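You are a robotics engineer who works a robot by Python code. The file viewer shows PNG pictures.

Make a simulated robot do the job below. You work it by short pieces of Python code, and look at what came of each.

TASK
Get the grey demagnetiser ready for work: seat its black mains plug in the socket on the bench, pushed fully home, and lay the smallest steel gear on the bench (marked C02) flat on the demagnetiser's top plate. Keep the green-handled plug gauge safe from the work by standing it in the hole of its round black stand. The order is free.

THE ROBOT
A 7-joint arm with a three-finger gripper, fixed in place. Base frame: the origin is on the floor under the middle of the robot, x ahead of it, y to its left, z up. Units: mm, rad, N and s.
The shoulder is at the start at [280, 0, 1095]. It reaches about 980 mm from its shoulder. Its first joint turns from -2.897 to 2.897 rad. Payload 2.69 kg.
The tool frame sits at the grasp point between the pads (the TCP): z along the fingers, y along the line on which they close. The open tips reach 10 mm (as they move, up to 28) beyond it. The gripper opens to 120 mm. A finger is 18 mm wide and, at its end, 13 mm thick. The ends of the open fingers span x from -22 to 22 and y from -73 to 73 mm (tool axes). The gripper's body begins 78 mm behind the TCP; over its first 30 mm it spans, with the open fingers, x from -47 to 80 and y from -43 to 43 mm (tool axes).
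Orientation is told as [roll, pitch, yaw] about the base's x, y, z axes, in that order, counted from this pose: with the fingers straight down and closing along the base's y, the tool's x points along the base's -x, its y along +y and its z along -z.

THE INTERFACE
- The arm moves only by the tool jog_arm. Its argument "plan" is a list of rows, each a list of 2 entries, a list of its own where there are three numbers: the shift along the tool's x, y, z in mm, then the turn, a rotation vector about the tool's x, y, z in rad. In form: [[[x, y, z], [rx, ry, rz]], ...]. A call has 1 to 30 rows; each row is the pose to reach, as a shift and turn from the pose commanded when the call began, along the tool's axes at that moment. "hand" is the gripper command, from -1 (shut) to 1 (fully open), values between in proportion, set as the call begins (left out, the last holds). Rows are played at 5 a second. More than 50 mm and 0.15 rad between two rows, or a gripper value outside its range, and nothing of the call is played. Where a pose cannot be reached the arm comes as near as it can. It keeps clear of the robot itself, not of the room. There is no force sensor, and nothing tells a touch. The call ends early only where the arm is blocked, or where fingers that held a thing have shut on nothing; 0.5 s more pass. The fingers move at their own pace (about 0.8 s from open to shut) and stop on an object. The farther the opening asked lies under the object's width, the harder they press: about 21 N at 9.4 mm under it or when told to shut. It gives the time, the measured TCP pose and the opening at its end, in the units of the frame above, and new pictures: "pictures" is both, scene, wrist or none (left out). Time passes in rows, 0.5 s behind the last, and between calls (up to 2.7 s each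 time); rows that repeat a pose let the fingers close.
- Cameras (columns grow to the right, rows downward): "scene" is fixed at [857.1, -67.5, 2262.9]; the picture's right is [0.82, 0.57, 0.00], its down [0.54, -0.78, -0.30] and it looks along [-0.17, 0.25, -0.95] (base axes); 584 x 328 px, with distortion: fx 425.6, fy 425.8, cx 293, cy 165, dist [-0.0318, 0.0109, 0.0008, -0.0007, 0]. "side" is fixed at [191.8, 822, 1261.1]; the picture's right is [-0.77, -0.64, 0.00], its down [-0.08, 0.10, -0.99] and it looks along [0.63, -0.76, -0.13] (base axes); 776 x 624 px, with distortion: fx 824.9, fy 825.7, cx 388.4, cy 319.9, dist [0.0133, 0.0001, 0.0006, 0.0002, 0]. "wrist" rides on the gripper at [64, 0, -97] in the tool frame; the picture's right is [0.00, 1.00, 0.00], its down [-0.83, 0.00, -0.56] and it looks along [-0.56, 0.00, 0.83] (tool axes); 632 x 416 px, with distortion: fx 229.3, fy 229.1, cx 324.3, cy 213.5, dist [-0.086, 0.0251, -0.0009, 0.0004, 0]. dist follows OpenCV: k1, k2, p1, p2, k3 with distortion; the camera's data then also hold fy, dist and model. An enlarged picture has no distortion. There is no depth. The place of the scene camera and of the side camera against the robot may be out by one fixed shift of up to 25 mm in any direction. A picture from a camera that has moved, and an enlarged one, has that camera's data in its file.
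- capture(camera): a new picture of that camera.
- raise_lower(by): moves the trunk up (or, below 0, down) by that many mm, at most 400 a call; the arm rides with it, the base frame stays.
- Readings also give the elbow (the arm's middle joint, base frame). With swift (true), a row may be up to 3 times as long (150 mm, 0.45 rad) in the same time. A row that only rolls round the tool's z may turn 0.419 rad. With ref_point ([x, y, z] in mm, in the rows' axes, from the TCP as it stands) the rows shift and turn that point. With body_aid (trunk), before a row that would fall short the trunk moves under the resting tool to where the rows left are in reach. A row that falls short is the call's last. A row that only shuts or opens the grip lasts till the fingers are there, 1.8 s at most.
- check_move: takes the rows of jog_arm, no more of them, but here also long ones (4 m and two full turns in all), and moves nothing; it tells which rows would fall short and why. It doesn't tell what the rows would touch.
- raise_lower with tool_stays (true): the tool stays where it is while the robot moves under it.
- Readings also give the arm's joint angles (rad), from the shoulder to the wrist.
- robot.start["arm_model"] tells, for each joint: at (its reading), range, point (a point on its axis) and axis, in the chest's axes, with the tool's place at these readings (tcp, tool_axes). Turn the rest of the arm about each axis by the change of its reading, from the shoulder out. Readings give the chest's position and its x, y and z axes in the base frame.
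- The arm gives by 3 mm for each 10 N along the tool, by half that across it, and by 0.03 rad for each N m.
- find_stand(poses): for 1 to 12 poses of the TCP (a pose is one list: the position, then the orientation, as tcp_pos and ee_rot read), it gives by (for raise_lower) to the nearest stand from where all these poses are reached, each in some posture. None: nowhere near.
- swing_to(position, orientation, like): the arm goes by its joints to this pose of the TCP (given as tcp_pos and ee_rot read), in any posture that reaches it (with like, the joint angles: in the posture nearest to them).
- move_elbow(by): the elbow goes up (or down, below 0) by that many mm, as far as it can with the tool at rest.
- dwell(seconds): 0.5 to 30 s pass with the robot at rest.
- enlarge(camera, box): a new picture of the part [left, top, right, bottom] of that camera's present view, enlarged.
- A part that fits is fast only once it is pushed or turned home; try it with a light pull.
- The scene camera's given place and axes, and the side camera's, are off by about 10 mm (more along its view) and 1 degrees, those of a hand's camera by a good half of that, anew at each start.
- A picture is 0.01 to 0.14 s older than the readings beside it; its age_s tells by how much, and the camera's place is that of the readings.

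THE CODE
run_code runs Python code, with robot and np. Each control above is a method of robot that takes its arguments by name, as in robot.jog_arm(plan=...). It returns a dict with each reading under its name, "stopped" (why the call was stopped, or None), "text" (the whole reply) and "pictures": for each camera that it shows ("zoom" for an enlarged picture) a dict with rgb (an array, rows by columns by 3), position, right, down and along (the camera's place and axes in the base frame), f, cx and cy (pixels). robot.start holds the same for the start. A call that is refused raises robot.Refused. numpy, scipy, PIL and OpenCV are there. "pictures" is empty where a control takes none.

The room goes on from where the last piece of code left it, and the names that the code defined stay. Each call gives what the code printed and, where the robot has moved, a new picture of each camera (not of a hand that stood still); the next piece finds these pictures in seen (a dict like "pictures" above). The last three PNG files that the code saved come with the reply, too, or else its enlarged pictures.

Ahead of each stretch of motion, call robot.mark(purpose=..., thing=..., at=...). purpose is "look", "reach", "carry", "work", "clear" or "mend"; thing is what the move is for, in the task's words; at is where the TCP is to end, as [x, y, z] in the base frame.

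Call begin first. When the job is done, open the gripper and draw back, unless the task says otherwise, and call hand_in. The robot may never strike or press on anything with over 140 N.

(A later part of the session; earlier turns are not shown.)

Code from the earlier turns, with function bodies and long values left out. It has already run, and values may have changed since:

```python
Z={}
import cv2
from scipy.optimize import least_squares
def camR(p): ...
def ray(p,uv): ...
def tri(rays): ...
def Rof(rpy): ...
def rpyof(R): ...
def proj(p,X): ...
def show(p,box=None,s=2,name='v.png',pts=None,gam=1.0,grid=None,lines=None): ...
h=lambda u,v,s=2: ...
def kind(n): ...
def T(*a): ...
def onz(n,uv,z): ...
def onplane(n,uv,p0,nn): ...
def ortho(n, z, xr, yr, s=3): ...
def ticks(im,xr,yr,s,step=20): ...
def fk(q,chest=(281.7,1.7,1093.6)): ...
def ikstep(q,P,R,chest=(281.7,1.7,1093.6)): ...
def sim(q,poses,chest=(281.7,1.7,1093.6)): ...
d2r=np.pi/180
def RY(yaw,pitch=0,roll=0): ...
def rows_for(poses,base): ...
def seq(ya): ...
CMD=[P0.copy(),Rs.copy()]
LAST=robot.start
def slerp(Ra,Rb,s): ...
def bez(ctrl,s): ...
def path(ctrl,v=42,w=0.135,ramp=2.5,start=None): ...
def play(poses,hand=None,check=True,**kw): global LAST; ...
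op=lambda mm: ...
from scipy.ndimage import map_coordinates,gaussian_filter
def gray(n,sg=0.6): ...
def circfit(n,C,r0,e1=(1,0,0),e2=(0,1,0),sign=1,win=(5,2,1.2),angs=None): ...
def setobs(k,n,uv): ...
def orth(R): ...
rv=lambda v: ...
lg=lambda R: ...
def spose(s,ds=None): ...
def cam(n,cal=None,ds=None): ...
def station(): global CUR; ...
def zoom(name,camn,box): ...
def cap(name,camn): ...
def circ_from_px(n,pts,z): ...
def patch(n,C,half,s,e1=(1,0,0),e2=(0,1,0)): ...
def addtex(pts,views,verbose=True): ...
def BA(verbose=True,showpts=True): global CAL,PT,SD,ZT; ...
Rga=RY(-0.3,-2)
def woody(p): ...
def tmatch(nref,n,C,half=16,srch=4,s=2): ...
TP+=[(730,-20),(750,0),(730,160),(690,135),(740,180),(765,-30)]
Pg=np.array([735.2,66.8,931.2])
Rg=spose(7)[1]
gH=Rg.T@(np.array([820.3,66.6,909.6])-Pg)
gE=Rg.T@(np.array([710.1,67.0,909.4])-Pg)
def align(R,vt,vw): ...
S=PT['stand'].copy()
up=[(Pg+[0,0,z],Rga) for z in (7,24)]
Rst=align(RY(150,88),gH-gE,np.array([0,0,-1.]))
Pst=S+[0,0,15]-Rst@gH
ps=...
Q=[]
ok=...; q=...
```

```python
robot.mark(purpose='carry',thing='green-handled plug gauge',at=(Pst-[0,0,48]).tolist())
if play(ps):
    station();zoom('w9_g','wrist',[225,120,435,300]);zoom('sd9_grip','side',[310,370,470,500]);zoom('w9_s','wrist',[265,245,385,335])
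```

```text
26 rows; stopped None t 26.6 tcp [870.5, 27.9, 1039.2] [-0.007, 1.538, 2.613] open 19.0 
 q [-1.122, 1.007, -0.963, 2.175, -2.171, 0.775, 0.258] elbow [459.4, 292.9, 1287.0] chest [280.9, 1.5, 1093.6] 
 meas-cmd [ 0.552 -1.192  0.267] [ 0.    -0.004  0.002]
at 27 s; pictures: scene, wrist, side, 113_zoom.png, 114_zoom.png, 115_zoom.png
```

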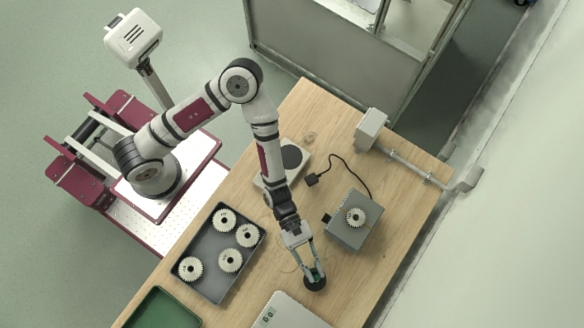

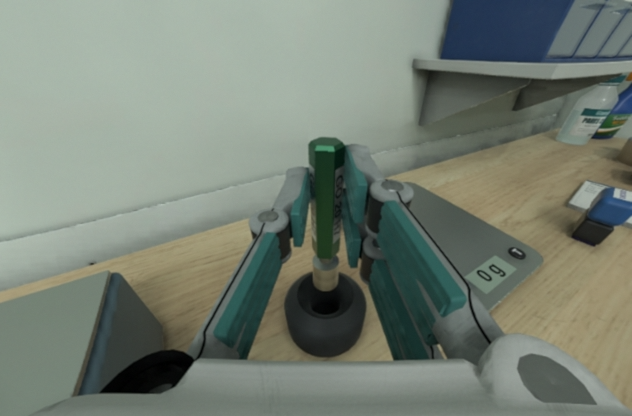

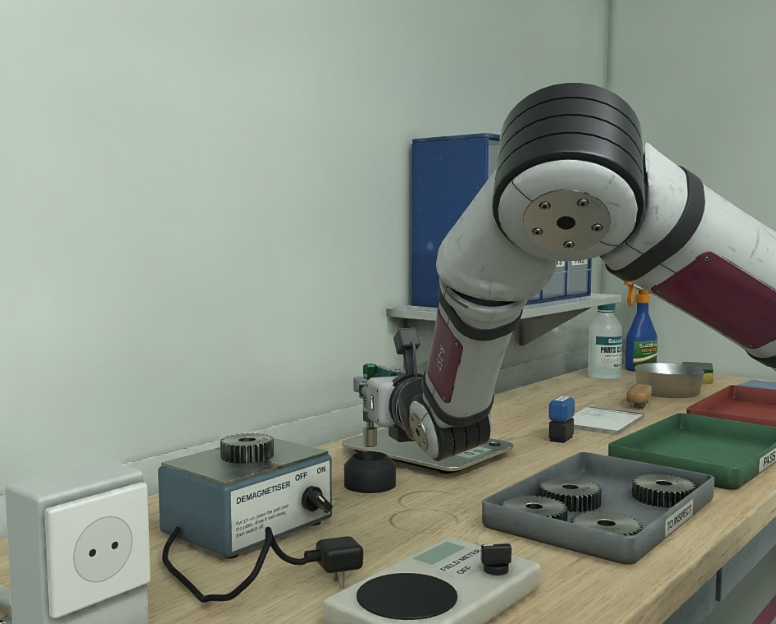

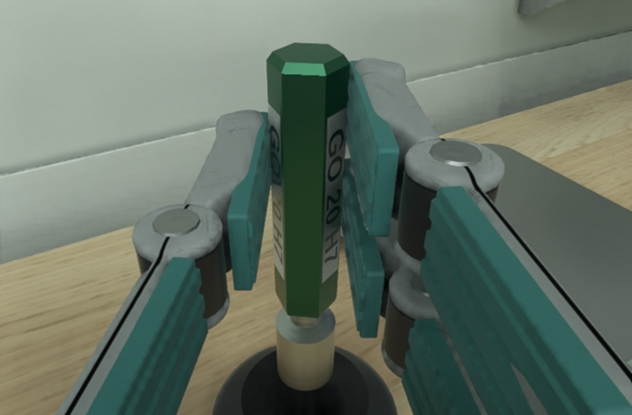

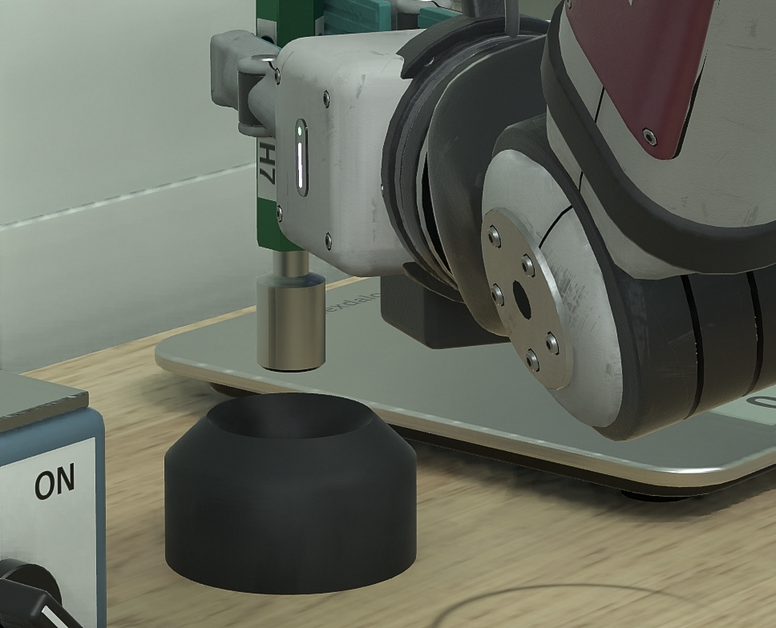

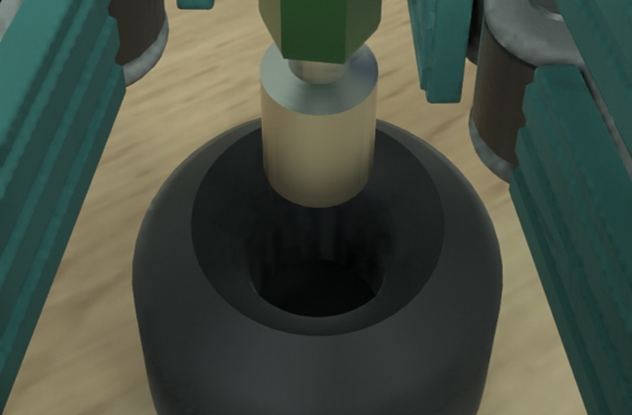

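```python
setobs('stand','w9_s',circ_from_px('w9_s',[(191,228),(444,228),(318,335.5),(225,153),(411,153),(225,302),(412,300)],938.8))
zoom('w9_d','wrist',[30,240,190,400]);zoom('w9_t','wrist',[440,240,632,370])
P,R=spose(9)
def ring(C,r,e1=(1,0,0),e2=(0,1,0)): return np.array([np.array(C)+r*(np.cos(a)*np.array(e1)+np.sin(a)*np.array(e2)) for a in np.linspace(0,2*np.pi,40)])
H=P+R@gH;E=P+R@gE;print(H,E)
L=[ring(H,10),ring(S,23),ring([S[0],S[1],903],12.5)]
show(Z['w9_s'],[120,20,520,400],s=2,gam=.45,name='a.png',grid=50,pts=np.vstack([proj(cam('w9_s'),l[::3]) for l in L]))
show(Z['sd9_grip'],[150,240,450,500],s=3,gam=.6,name='b.png',grid=50,pts=np.vstack([proj(cam('sd9_grip'),l[::3]) for l in L]))
show(Z['sc_stand'],[180,50,400,270],s=3,gam=.45,name='c.png',grid=50,pts=np.vstack([proj(cam('sc_stand'),l[::3]) for l in L[1:]]));
```

```text
w9_s [890.236  16.752 938.8  ] 23.215173486169796 0.1680300116746345
[889.622  16.986 954.207] [ 889.202   16.94  1064.407]
at 27 s; pictures: a.png, b.png, c.png
```

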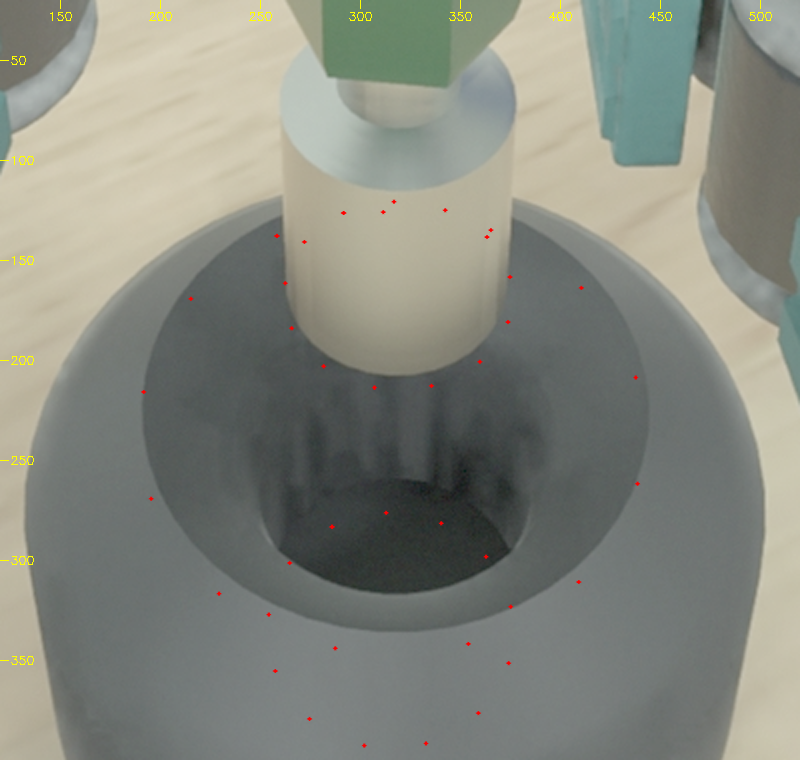

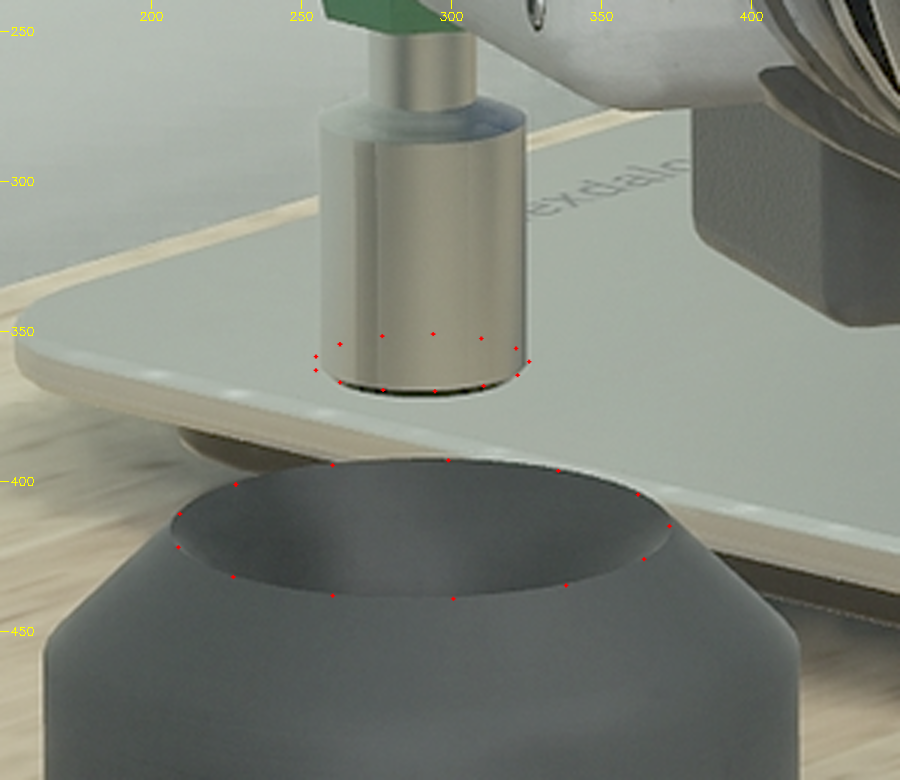

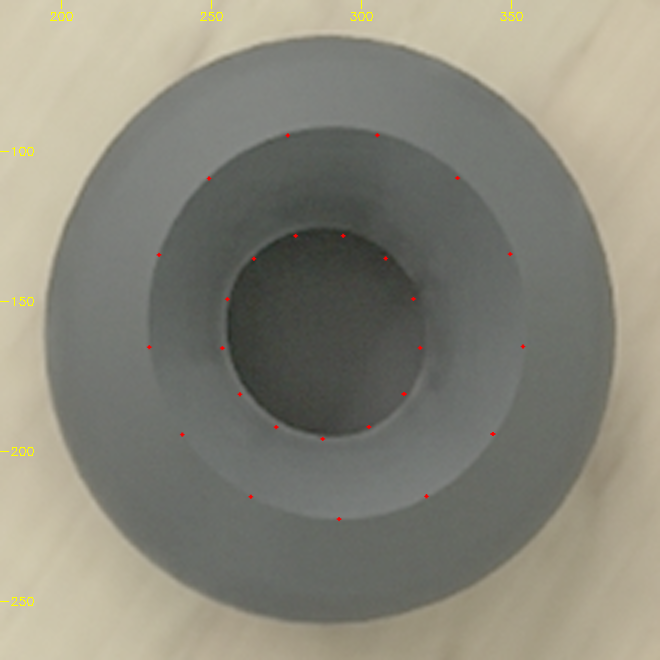

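```python
c9=np.array([890.24,16.75,938.8]);d=c9-cam('w9_s')['position'];d[2]=0;d/=np.linalg.norm(d)
zb=onplane('w9_s',(318,259.5),c9+d*12.6,d)[2];print('floor',zb)
dz=953.5-zb;print(dz)
assert 38<dz<50
Pc=CMD[0].copy()
play([(Pc+[0.2,0,-dz*s],Rst) for s in (.12,.36,.6,.79,.91,.97,1)])
station();zoom('w10_g','wrist',[225,120,435,300]);zoom('sd10_grip','side',[310,380,470,510]);zoom('sc10','scene',[280,245,350,300])
```

```text
floor 905.7561582687028
47.74384173129715
7 rows; stopped None t 28.4 tcp [870.0, 29.4, 991.6] [-0.009, 1.538, 2.612] open 19.0 
 q [-1.087, 1.11, -0.895, 2.15, -2.135, 0.815, 0.326] elbow [476.6, 309.1, 1246.7] chest [281.4, 0.8, 1092.6] 
 meas-cmd [-0.148  0.308  0.411] [ 0.    -0.004  0.003]
at 28 s; pictures: scene, wrist, side, 122_zoom.png, 123_zoom.png, 124_zoom.png
```

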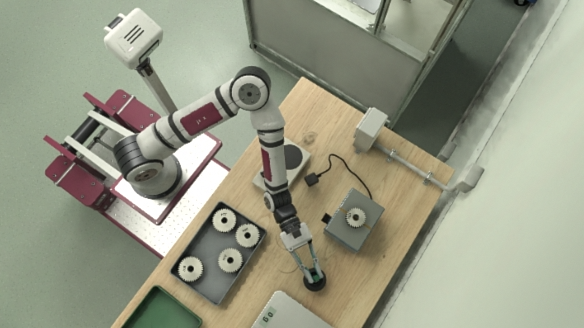

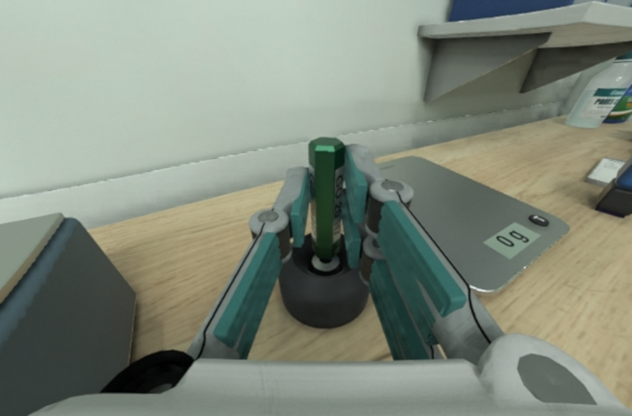

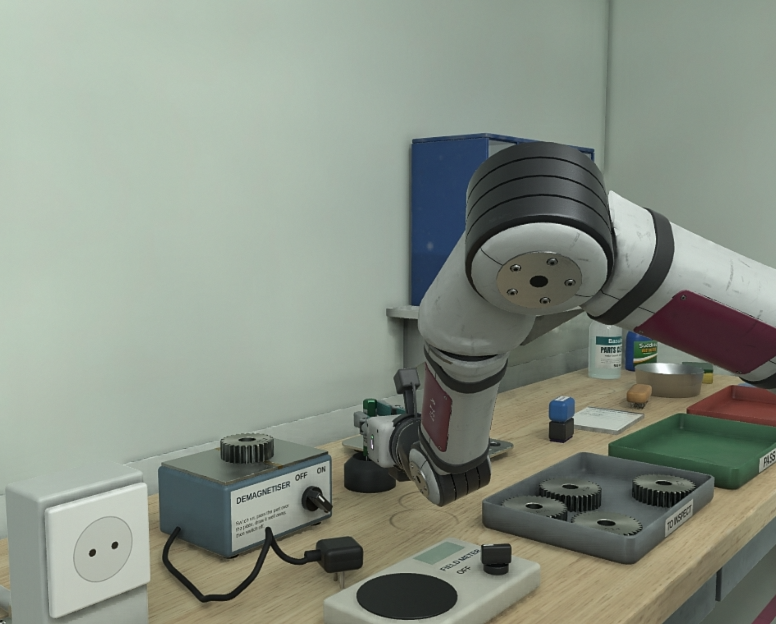

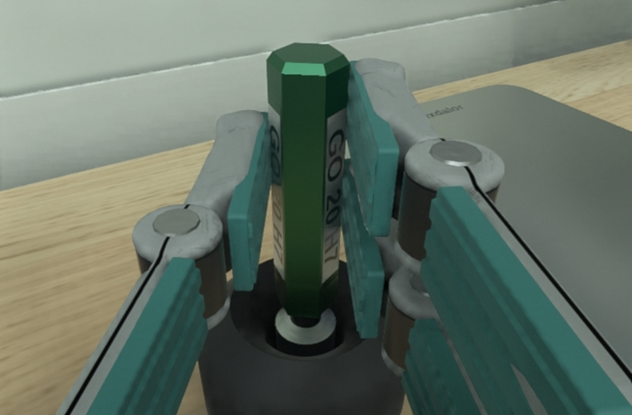

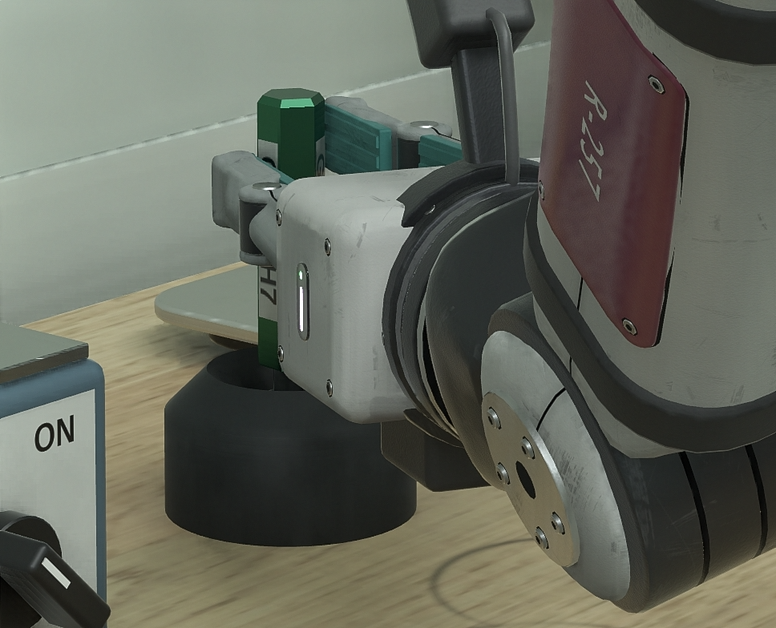

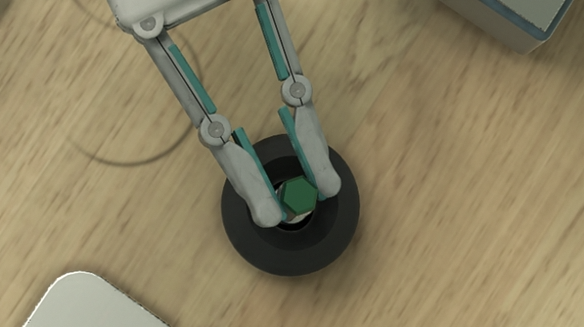

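```python
zoom('sd10_plug','side',[270,505,400,610]);zoom('sc10_plug','scene',[285,160,345,200])
def sil(n,seed,thr=95,step=4):
    g=gaussian_filter(Z[n]['rgb'][...,0].astype(float),.7)
    m=(g<thr).astype(np.uint8);k,lab=cv2.connectedComponents(m);m=(lab==lab[int(seed[1]),int(seed[0])]).astype(np.uint8)
    c=max(cv2.findContours(m,cv2.RETR_EXTERNAL,cv2.CHAIN_APPROX_NONE)[0],key=len)[::step,0].astype(float)
    gy,gx=np.gradient(gaussian_filter(g,1));out=[]
    for p in c:
        nn=np.array([gx[int(p[1]),int(p[0])],gy[int(p[1]),int(p[0])]]);L=np.linalg.norm(nn)
        if L<4:continue
        nn/=L;t=np.linspace(-3,3,61);v=map_coordinates(g,(p+t[:,None]*nn)[:,::-1].T,order=1)
        mid=(v[0]+v[-1])/2;i=np.argmin(np.abs(v-mid));out.append(p+t[i]*nn)
    return np.array(out)
def rays(n,uv):
    p=cam(n);d=np.c_[(uv[:,0]-p['cx'])/p['f'],(uv[:,1]-p['cy'])/p['f'],np.ones(len(uv))]@camR(p).T
    return p['position'],d/np.linalg.norm(d,axis=1)[:,None]
def raybox(o,d,hb):
    t0=-(d@o);lo=t0-60;hi=t0+60
    def f(t):
        q=np.abs(o+d*t[:,None])-hb;return np.linalg.norm(np.maximum(q,0),axis=1)+np.minimum(q.max(1),0)
    for _ in range(40):
        a=lo+(hi-lo)*.382;b=lo+(hi-lo)*.618;m=f(a)<f(b);hi=np.where(m,b,hi);lo=np.where(m,lo,a)
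    return f((lo+hi)/2)
C0=np.array([708,269,931.]);Rp0=RY(62)
SIL={n:sil(n,proj(cam(n),C0)[0]) for n in ['sd10_plug','w6_plug','w0_plug','sc10_plug']}
for n in SIL:
    o,d=rays(n,SIL[n]);SIL[n]=SIL[n][np.linalg.norm(np.cross(C0-o,d),axis=1)<29]
def fitplug(SIL,C0,Rp0,dims0,fix=False,shift=.5):
    ns=list(SIL);RR={n:rays(n,SIL[n]) for n in ns}
    def res(x):
        R=rv(x[3:6])@Rp0;out=[];dm=x[6:10]
        for i,n in enumerate(ns):
            o,d=RR[n];o=o+x[10+3*i:13+3*i];out.append((raybox(R.T@(o-x[:3]),d@R,dm[:3]/2-dm[3])-dm[3])/.15)
        out.append(x[10:]/shift);out.append((dm-dims0)/(.01 if fix else 5))
        return np.concatenate(out)
    x=np.r_[C0,0,0,0,dims0,np.zeros(3*len(ns))]
    for fs in (6,1): s=least_squares(res,x,loss='cauchy',f_scale=fs,x_scale='jac',diff_step=None);x=s.x
    print('C',x[:3],'rpy',rpyof(rv(x[3:6])@Rp0)/d2r,'dims',x[6:10],'shifts',x[10:],'med',np.median(np.abs(s.fun))*.15)
    return x[:3],rv(x[3:6])@Rp0,x[6:10]
Cp,Rp,dm=fitplug(SIL,C0,Rp0,np.array([37,37,24,4.]))
print(Rp)
ims=[]
for n in ['sd10_plug','w6_plug']:
    L=[proj(cam(n),[Cp+Rp@[0,y,dm[2]/2],Cp+Rp@[0,y,dm[2]/2+19]]) for y in(-9.5,9.5)]
    show(Z[n],[200,150,600,520] if n[0]=='s' else None,s=2,name=n+'.png',pts=SIL[n][::2],lines=L,grid=50,gam=.7)
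```

```text
C [707.643 270.465 930.079] rpy [ 0.22  -1.904 63.   ] dims [39.636 35.613 23.86   6.153] shifts [ 1.863 -2.215 -1.455 -0.078 -0.048  0.05  -1.3    0.141  2.001  0.125  0.024 -0.014] med 0.053580884633033676
[[-0.454 -0.891  0.012]
 [-0.891  0.454  0.031]
 [-0.033  0.004 -0.999]]
at 28 s; pictures: sd10_plug.png, w6_plug.png
```

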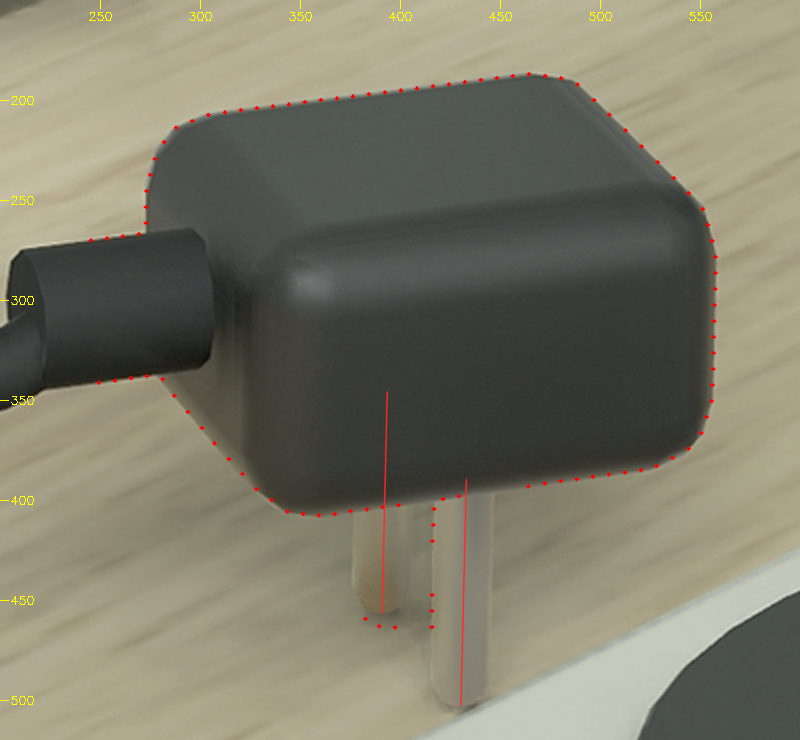

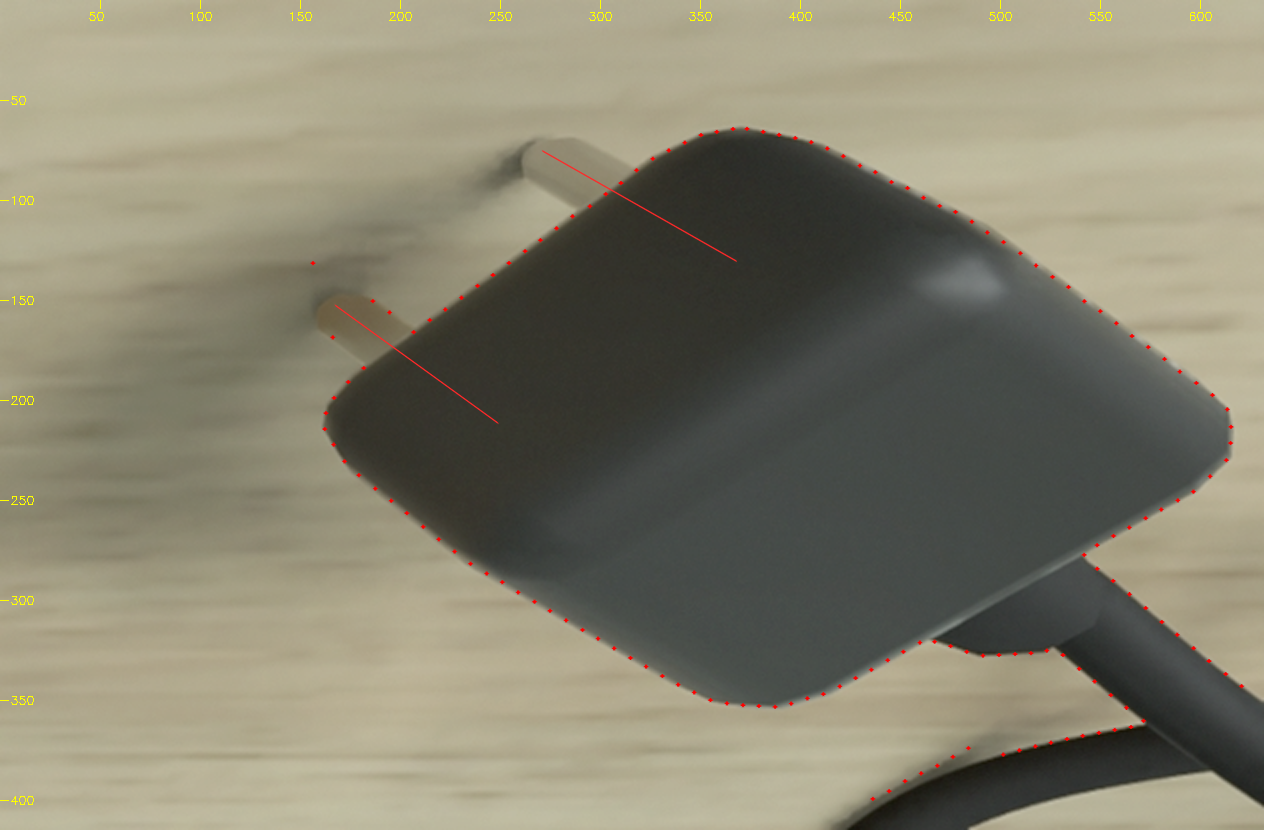

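```python
Rpg=RY(63,-1.9);PG=Cp-Rpg[:,2]*23;print(PG)
Pc=CMD[0].copy();bz=-Rst[:,2];uz=np.array([0,0,1.])
first=[(Pc,Rst),(Pc+bz*2+uz*1,Rst),(Pc+bz*12+uz*8,Rst),(Pc+bz*32+uz*26,Rst)]
ps=path([(Pc+bz*70+uz*70,RY(138,82)),((770,130,1110),RY(100,60)),(PG+[0,-5,125],RY(68,8)),(PG-Rpg[:,2]*42,Rpg)],start=first[-1],ramp=2.2)
q=np.array(LAST['joint angles'])
for P,R in first+ps:
    q,e=ikstep(q,P,R);pts=fk(q)[2]
    print(P.round(),'tip',(P+R@[0,0,28]).round(),'box',(P+R@[-47,0,-100]).round(),'wrist',pts[5].round(),q.round(2))
print(len(ps),robot.check_move(plan=rows_for(first+ps,CMD))['text'])
```

```text
[707.297 269.785 953.066]
[870.  29. 991.] tip [894.  15. 990.] box [782.  80. 948.] wrist [ 666.  147. 1000.] [-1.09  1.12 -0.89  2.15 -2.13  0.81  0.32]
[868.  30. 992.] tip [893.  16. 991.] box [780.  81. 949.] wrist [ 665.  148. 1001.] [-1.09  1.11 -0.89  2.15 -2.13  0.81  0.32]
[ 860.   35. 1000.] tip [884.  21. 999.] box [772.  86. 956.] wrist [ 656.  153. 1008.] [-1.12  1.09 -0.9   2.18 -2.12  0.81  0.31]
[ 842.   45. 1018.] tip [ 867.   31. 1017.] box [754.  96. 975.] wrist [ 639.  163. 1027.] [-1.18  1.04 -0.92  2.23 -2.09  0.81  0.27]
[ 836.   49. 1026.] tip [ 860.   34. 1025.] box [750. 104. 985.] wrist [ 638.  175. 1040.] [-1.22  1.01 -0.95  2.22 -2.    0.75  0.18]
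[ 826.   59. 1040.] tip [ 848.   42. 1037.] box [ 744.  123. 1004.] wrist [ 641.  202. 1066.] [-1.29  0.98 -1.    2.18 -1.75  0.65 -0.06]
[ 815.   71. 1052.] tip [ 835.   52. 1047.] box [ 739.  146. 1024.] wrist [ 648.  231. 1094.] [-1.33  0.92 -1.01  2.11 -1.4   0.63 -0.39]
[ 805.   84. 1061.] tip [ 823.   64. 1054.] box [ 737.  169. 1041.] wrist [ 657.  257. 1121.] [-1.32  0.83 -0.96  2.04 -1.14  0.73 -0.63]
[ 796.   98. 1067.] tip [ 811.   77. 1058.] box [ 736.  190. 1057.] wrist [ 667.  279. 1146.] [-1.28  0.76 -0.89  1.96 -0.96  0.84 -0.78]
[ 787.  112. 1072.] tip [ 800.   90. 1061.] box [ 736.  210. 1072.] wrist [ 678.  297. 1171.] [-1.24  0.72 -0.83  1.88 -0.82  0.95 -0.87]
[ 778.  127. 1075.] tip [ 789.  105. 1061.] box [ 736.  229. 1085.] wrist [ 690.  310. 1193.] [-1.21  0.69 -0.78  1.8  -0.69  1.04 -0.92]
[ 770.  142. 1077.] tip [ 778.  120. 1061.] box [ 737.  245. 1098.] wrist [ 700.  320. 1214.] [-1.17  0.66 -0.74  1.73 -0.57  1.12 -0.95]
[ 761.  157. 1077.] tip [ 768.  137. 1059.] box [ 739.  260. 1109.] wrist [ 709.  325. 1233.] [-1.14  0.65 -0.71  1.67 -0.46  1.18 -0.96]
[ 753.  172. 1076.] tip [ 758.  153. 1056.] box [ 739.  273. 1118.] wrist [ 717.  327. 1249.] [-1.11  0.63 -0.68  1.63 -0.35  1.23 -0.96]
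[ 746.  187. 1074.] tip [ 748.  170. 1051.] box [ 740.  284. 1126.] wrist [ 723.  326. 1262.] [-1.08  0.62 -0.66  1.59 -0.25  1.26 -0.93]
[ 738.  202. 1069.] tip [ 739.  188. 1045.] box [ 740.  293. 1132.] wrist [ 726.  321. 1272.] [-1.06  0.6  -0.64  1.58 -0.16  1.27 -0.91]
[ 731.  217. 1063.] tip [ 731.  206. 1038.] box [ 739.  300. 1136.] wrist [ 727.  313. 1278.] [-1.03  0.58 -0.62  1.59 -0.06  1.25 -0.87]
[ 723.  232. 1055.] tip [ 723.  223. 1028.] box [ 737.  305. 1136.] wrist [ 725.  304. 1279.] [-1.01  0.56 -0.6   1.62  0.03  1.2  -0.84]
[ 717.  246. 1043.] tip [ 716.  241. 1016.] box [ 734.  309. 1132.] wrist [ 721.  292. 1274.] [-0.99  0.53 -0.57  1.66  0.13  1.13 -0.81]
[ 711.  259. 1026.] tip [710. 257. 998.] box [ 731.  310. 1122.] wrist [ 713.  278. 1261.] [-0.97  0.51 -0.55  1.73  0.22  1.03 -0.8 ]
[ 707.  267. 1006.] tip [707. 267. 978.] box [ 727.  309. 1106.] wrist [ 706.  266. 1241.] [-0.95  0.5  -0.52  1.8   0.31  0.92 -0.82]
[707. 269. 995.] tip [707. 269. 967.] box [ 726.  307. 1097.] wrist [ 703.  262. 1230.] [-0.94  0.51 -0.51  1.83  0.34  0.86 -0.83]
18 every row is in reach
at 28 s; pictures: scene, wrist, side
```

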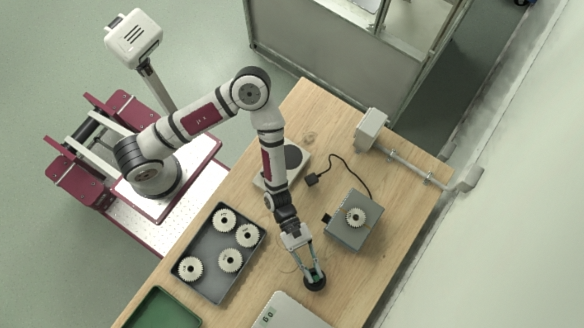

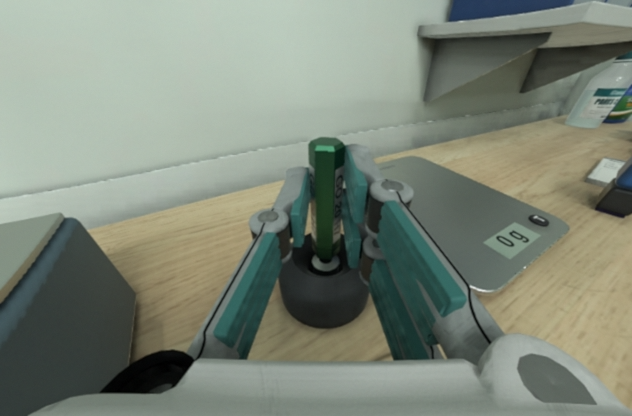

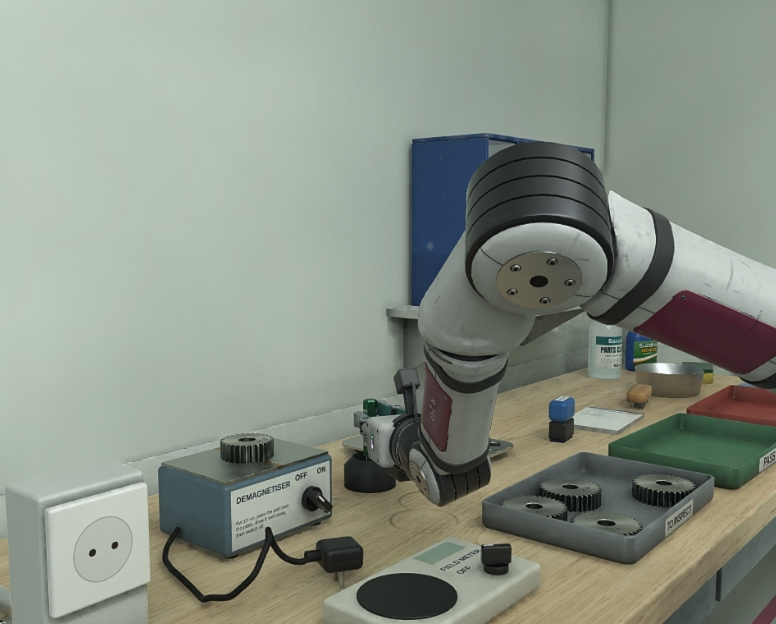

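```python
robot.mark(purpose='clear',thing='green-handled plug gauge',at=first[-1][0].tolist())
r=play(first,hand=op(51),check=False)
if not r['stopped']:
    robot.mark(purpose='reach',thing='black mains plug',at=PG.tolist())
    play(ps,check=False)
    station();zoom('w11_g','wrist',[225,100,435,280]);zoom('sd11_plug','side',[270,480,420,610]);zoom('sd11_gauge','side',[310,380,470,510])
```

```text
4 rows; stopped None t 30.2 tcp [842.0, 44.1, 1017.4] [0.036, 1.535, 2.654] open 51.1 
 q [-1.189, 1.038, -0.935, 2.229, -2.103, 0.803, 0.279] elbow [438.7, 314.5, 1272.7] chest [281.4, 0.8, 1092.7] 
 meas-cmd [-0.454 -0.984 -0.937] [ 0.001 -0.     0.   ]
18 rows; stopped None t 34.2 tcp [706.4, 267.9, 994.1] [-0.002, -0.033, 1.098] open 51.1 
 q [-0.913, 0.492, -0.469, 1.829, 0.307, 0.862, -0.805] elbow [427.8, 159.0, 1424.5] chest [281.5, 0.7, 1092.4] 
 meas-cmd [-0.264 -0.645 -0.943] [-0.001 -0.002 -0.002]
at 34 s; pictures: scene, wrist, side, 133_zoom.png, 134_zoom.png, 135_zoom.png
```

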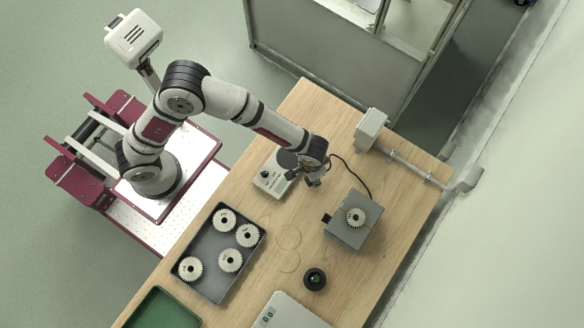

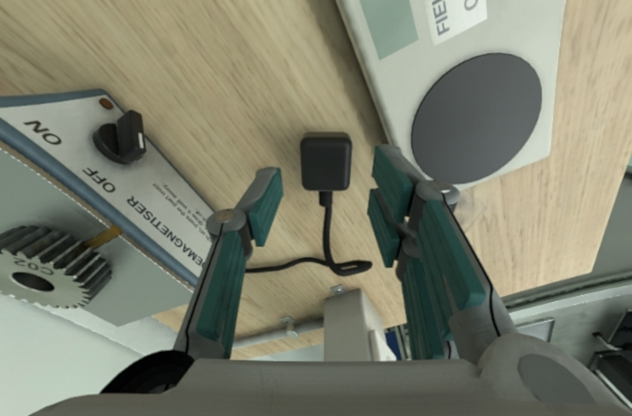

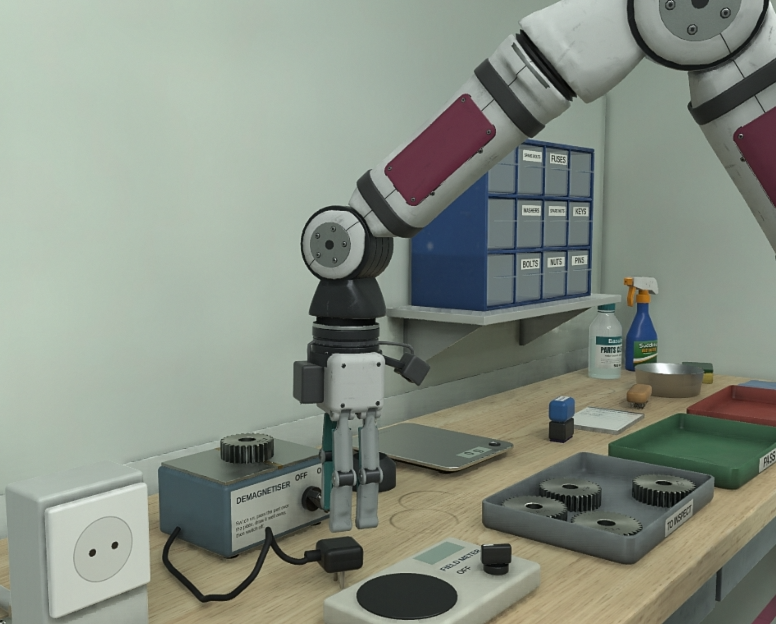

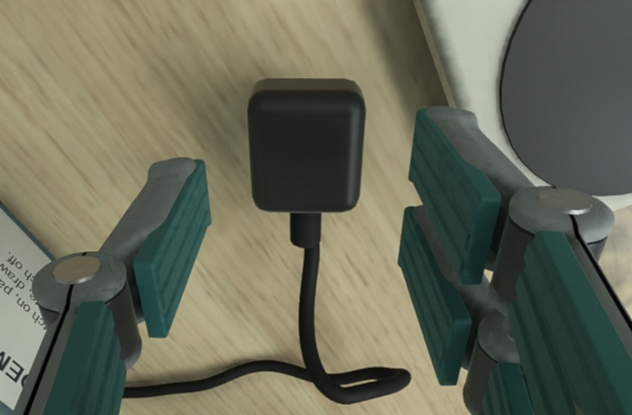

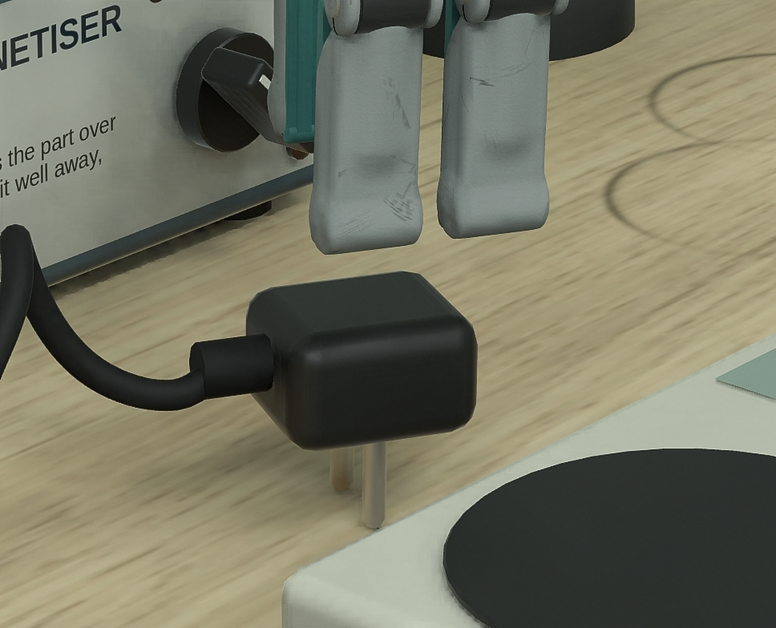

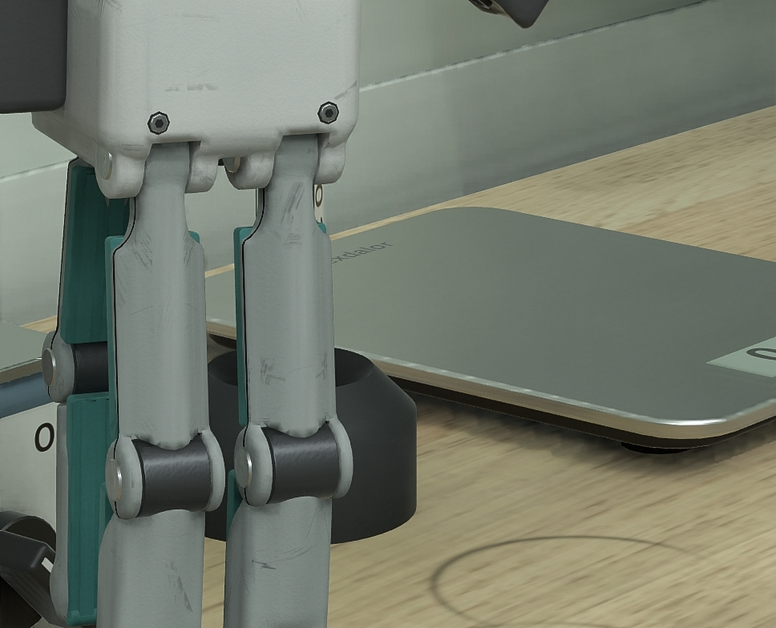

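```python
zoom('w11_p','wrist',[268,122,384,212]);zoom('w11_m','wrist',[335,0,465,85]);zoom('w11_t1','wrist',[110,0,340,180]);zoom('w11_t2','wrist',[450,140,632,300]);zoom('w11_d','wrist',[60,200,190,340]);zoom('w11_s','wrist',[290,270,410,365])
TP+=[(730,220),(755,245),(760,275),(650,420),(600,430),(770,225),(700,205)]
addtex(TP,['w11_t1','w11_t2','w11_g','w0_plug','w0_meter','w0_gauge','sc_plug','sc_meter','w7_t1','sd_plug','sd_gauge'])
a=show(Z['w11_m'],s=2,name='a.png',grid=50,pts=proj(cam('w11_m'),[PT[k] for k in['mPP','mPM','mMM','mMP']]))
show(Z['w11_d'],s=2,name='b.png',grid=50,pts=proj(cam('w11_d'),[PT[k] for k in['dSF','dBP','dFP']]))
show(Z['w11_s'],s=2,name='c.png',grid=50,pts=proj(cam('w11_s'),[PT[k] for k in['screw1']]));
```

```text
t_750_200 w0_plug [('w11_t1', array([0.9, 0.4]), 0.95)]
t_740_180 w7_t1 [('w11_t1', array([0.8, 0.7]), 0.96)]
t_730_220 w11_t1 [('w0_plug', array([-1. , -0.4]), 0.92), ('w7_t1', array([-0.9, -0.8]), 0.91)]
t_755_245 w11_t1 [('w7_t1', array([-0.9, -1. ]), 0.92)]
t_770_225 w11_t1 [('w0_plug', array([-0.9, -0.3]), 0.96), ('w7_t1', array([-0.9, -0.7]), 0.97)]
t_700_205 w11_t1 [('w0_plug', array([-1. , -0.5]), 0.95)]
at 34 s; pictures: a.png, b.png, c.png
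```

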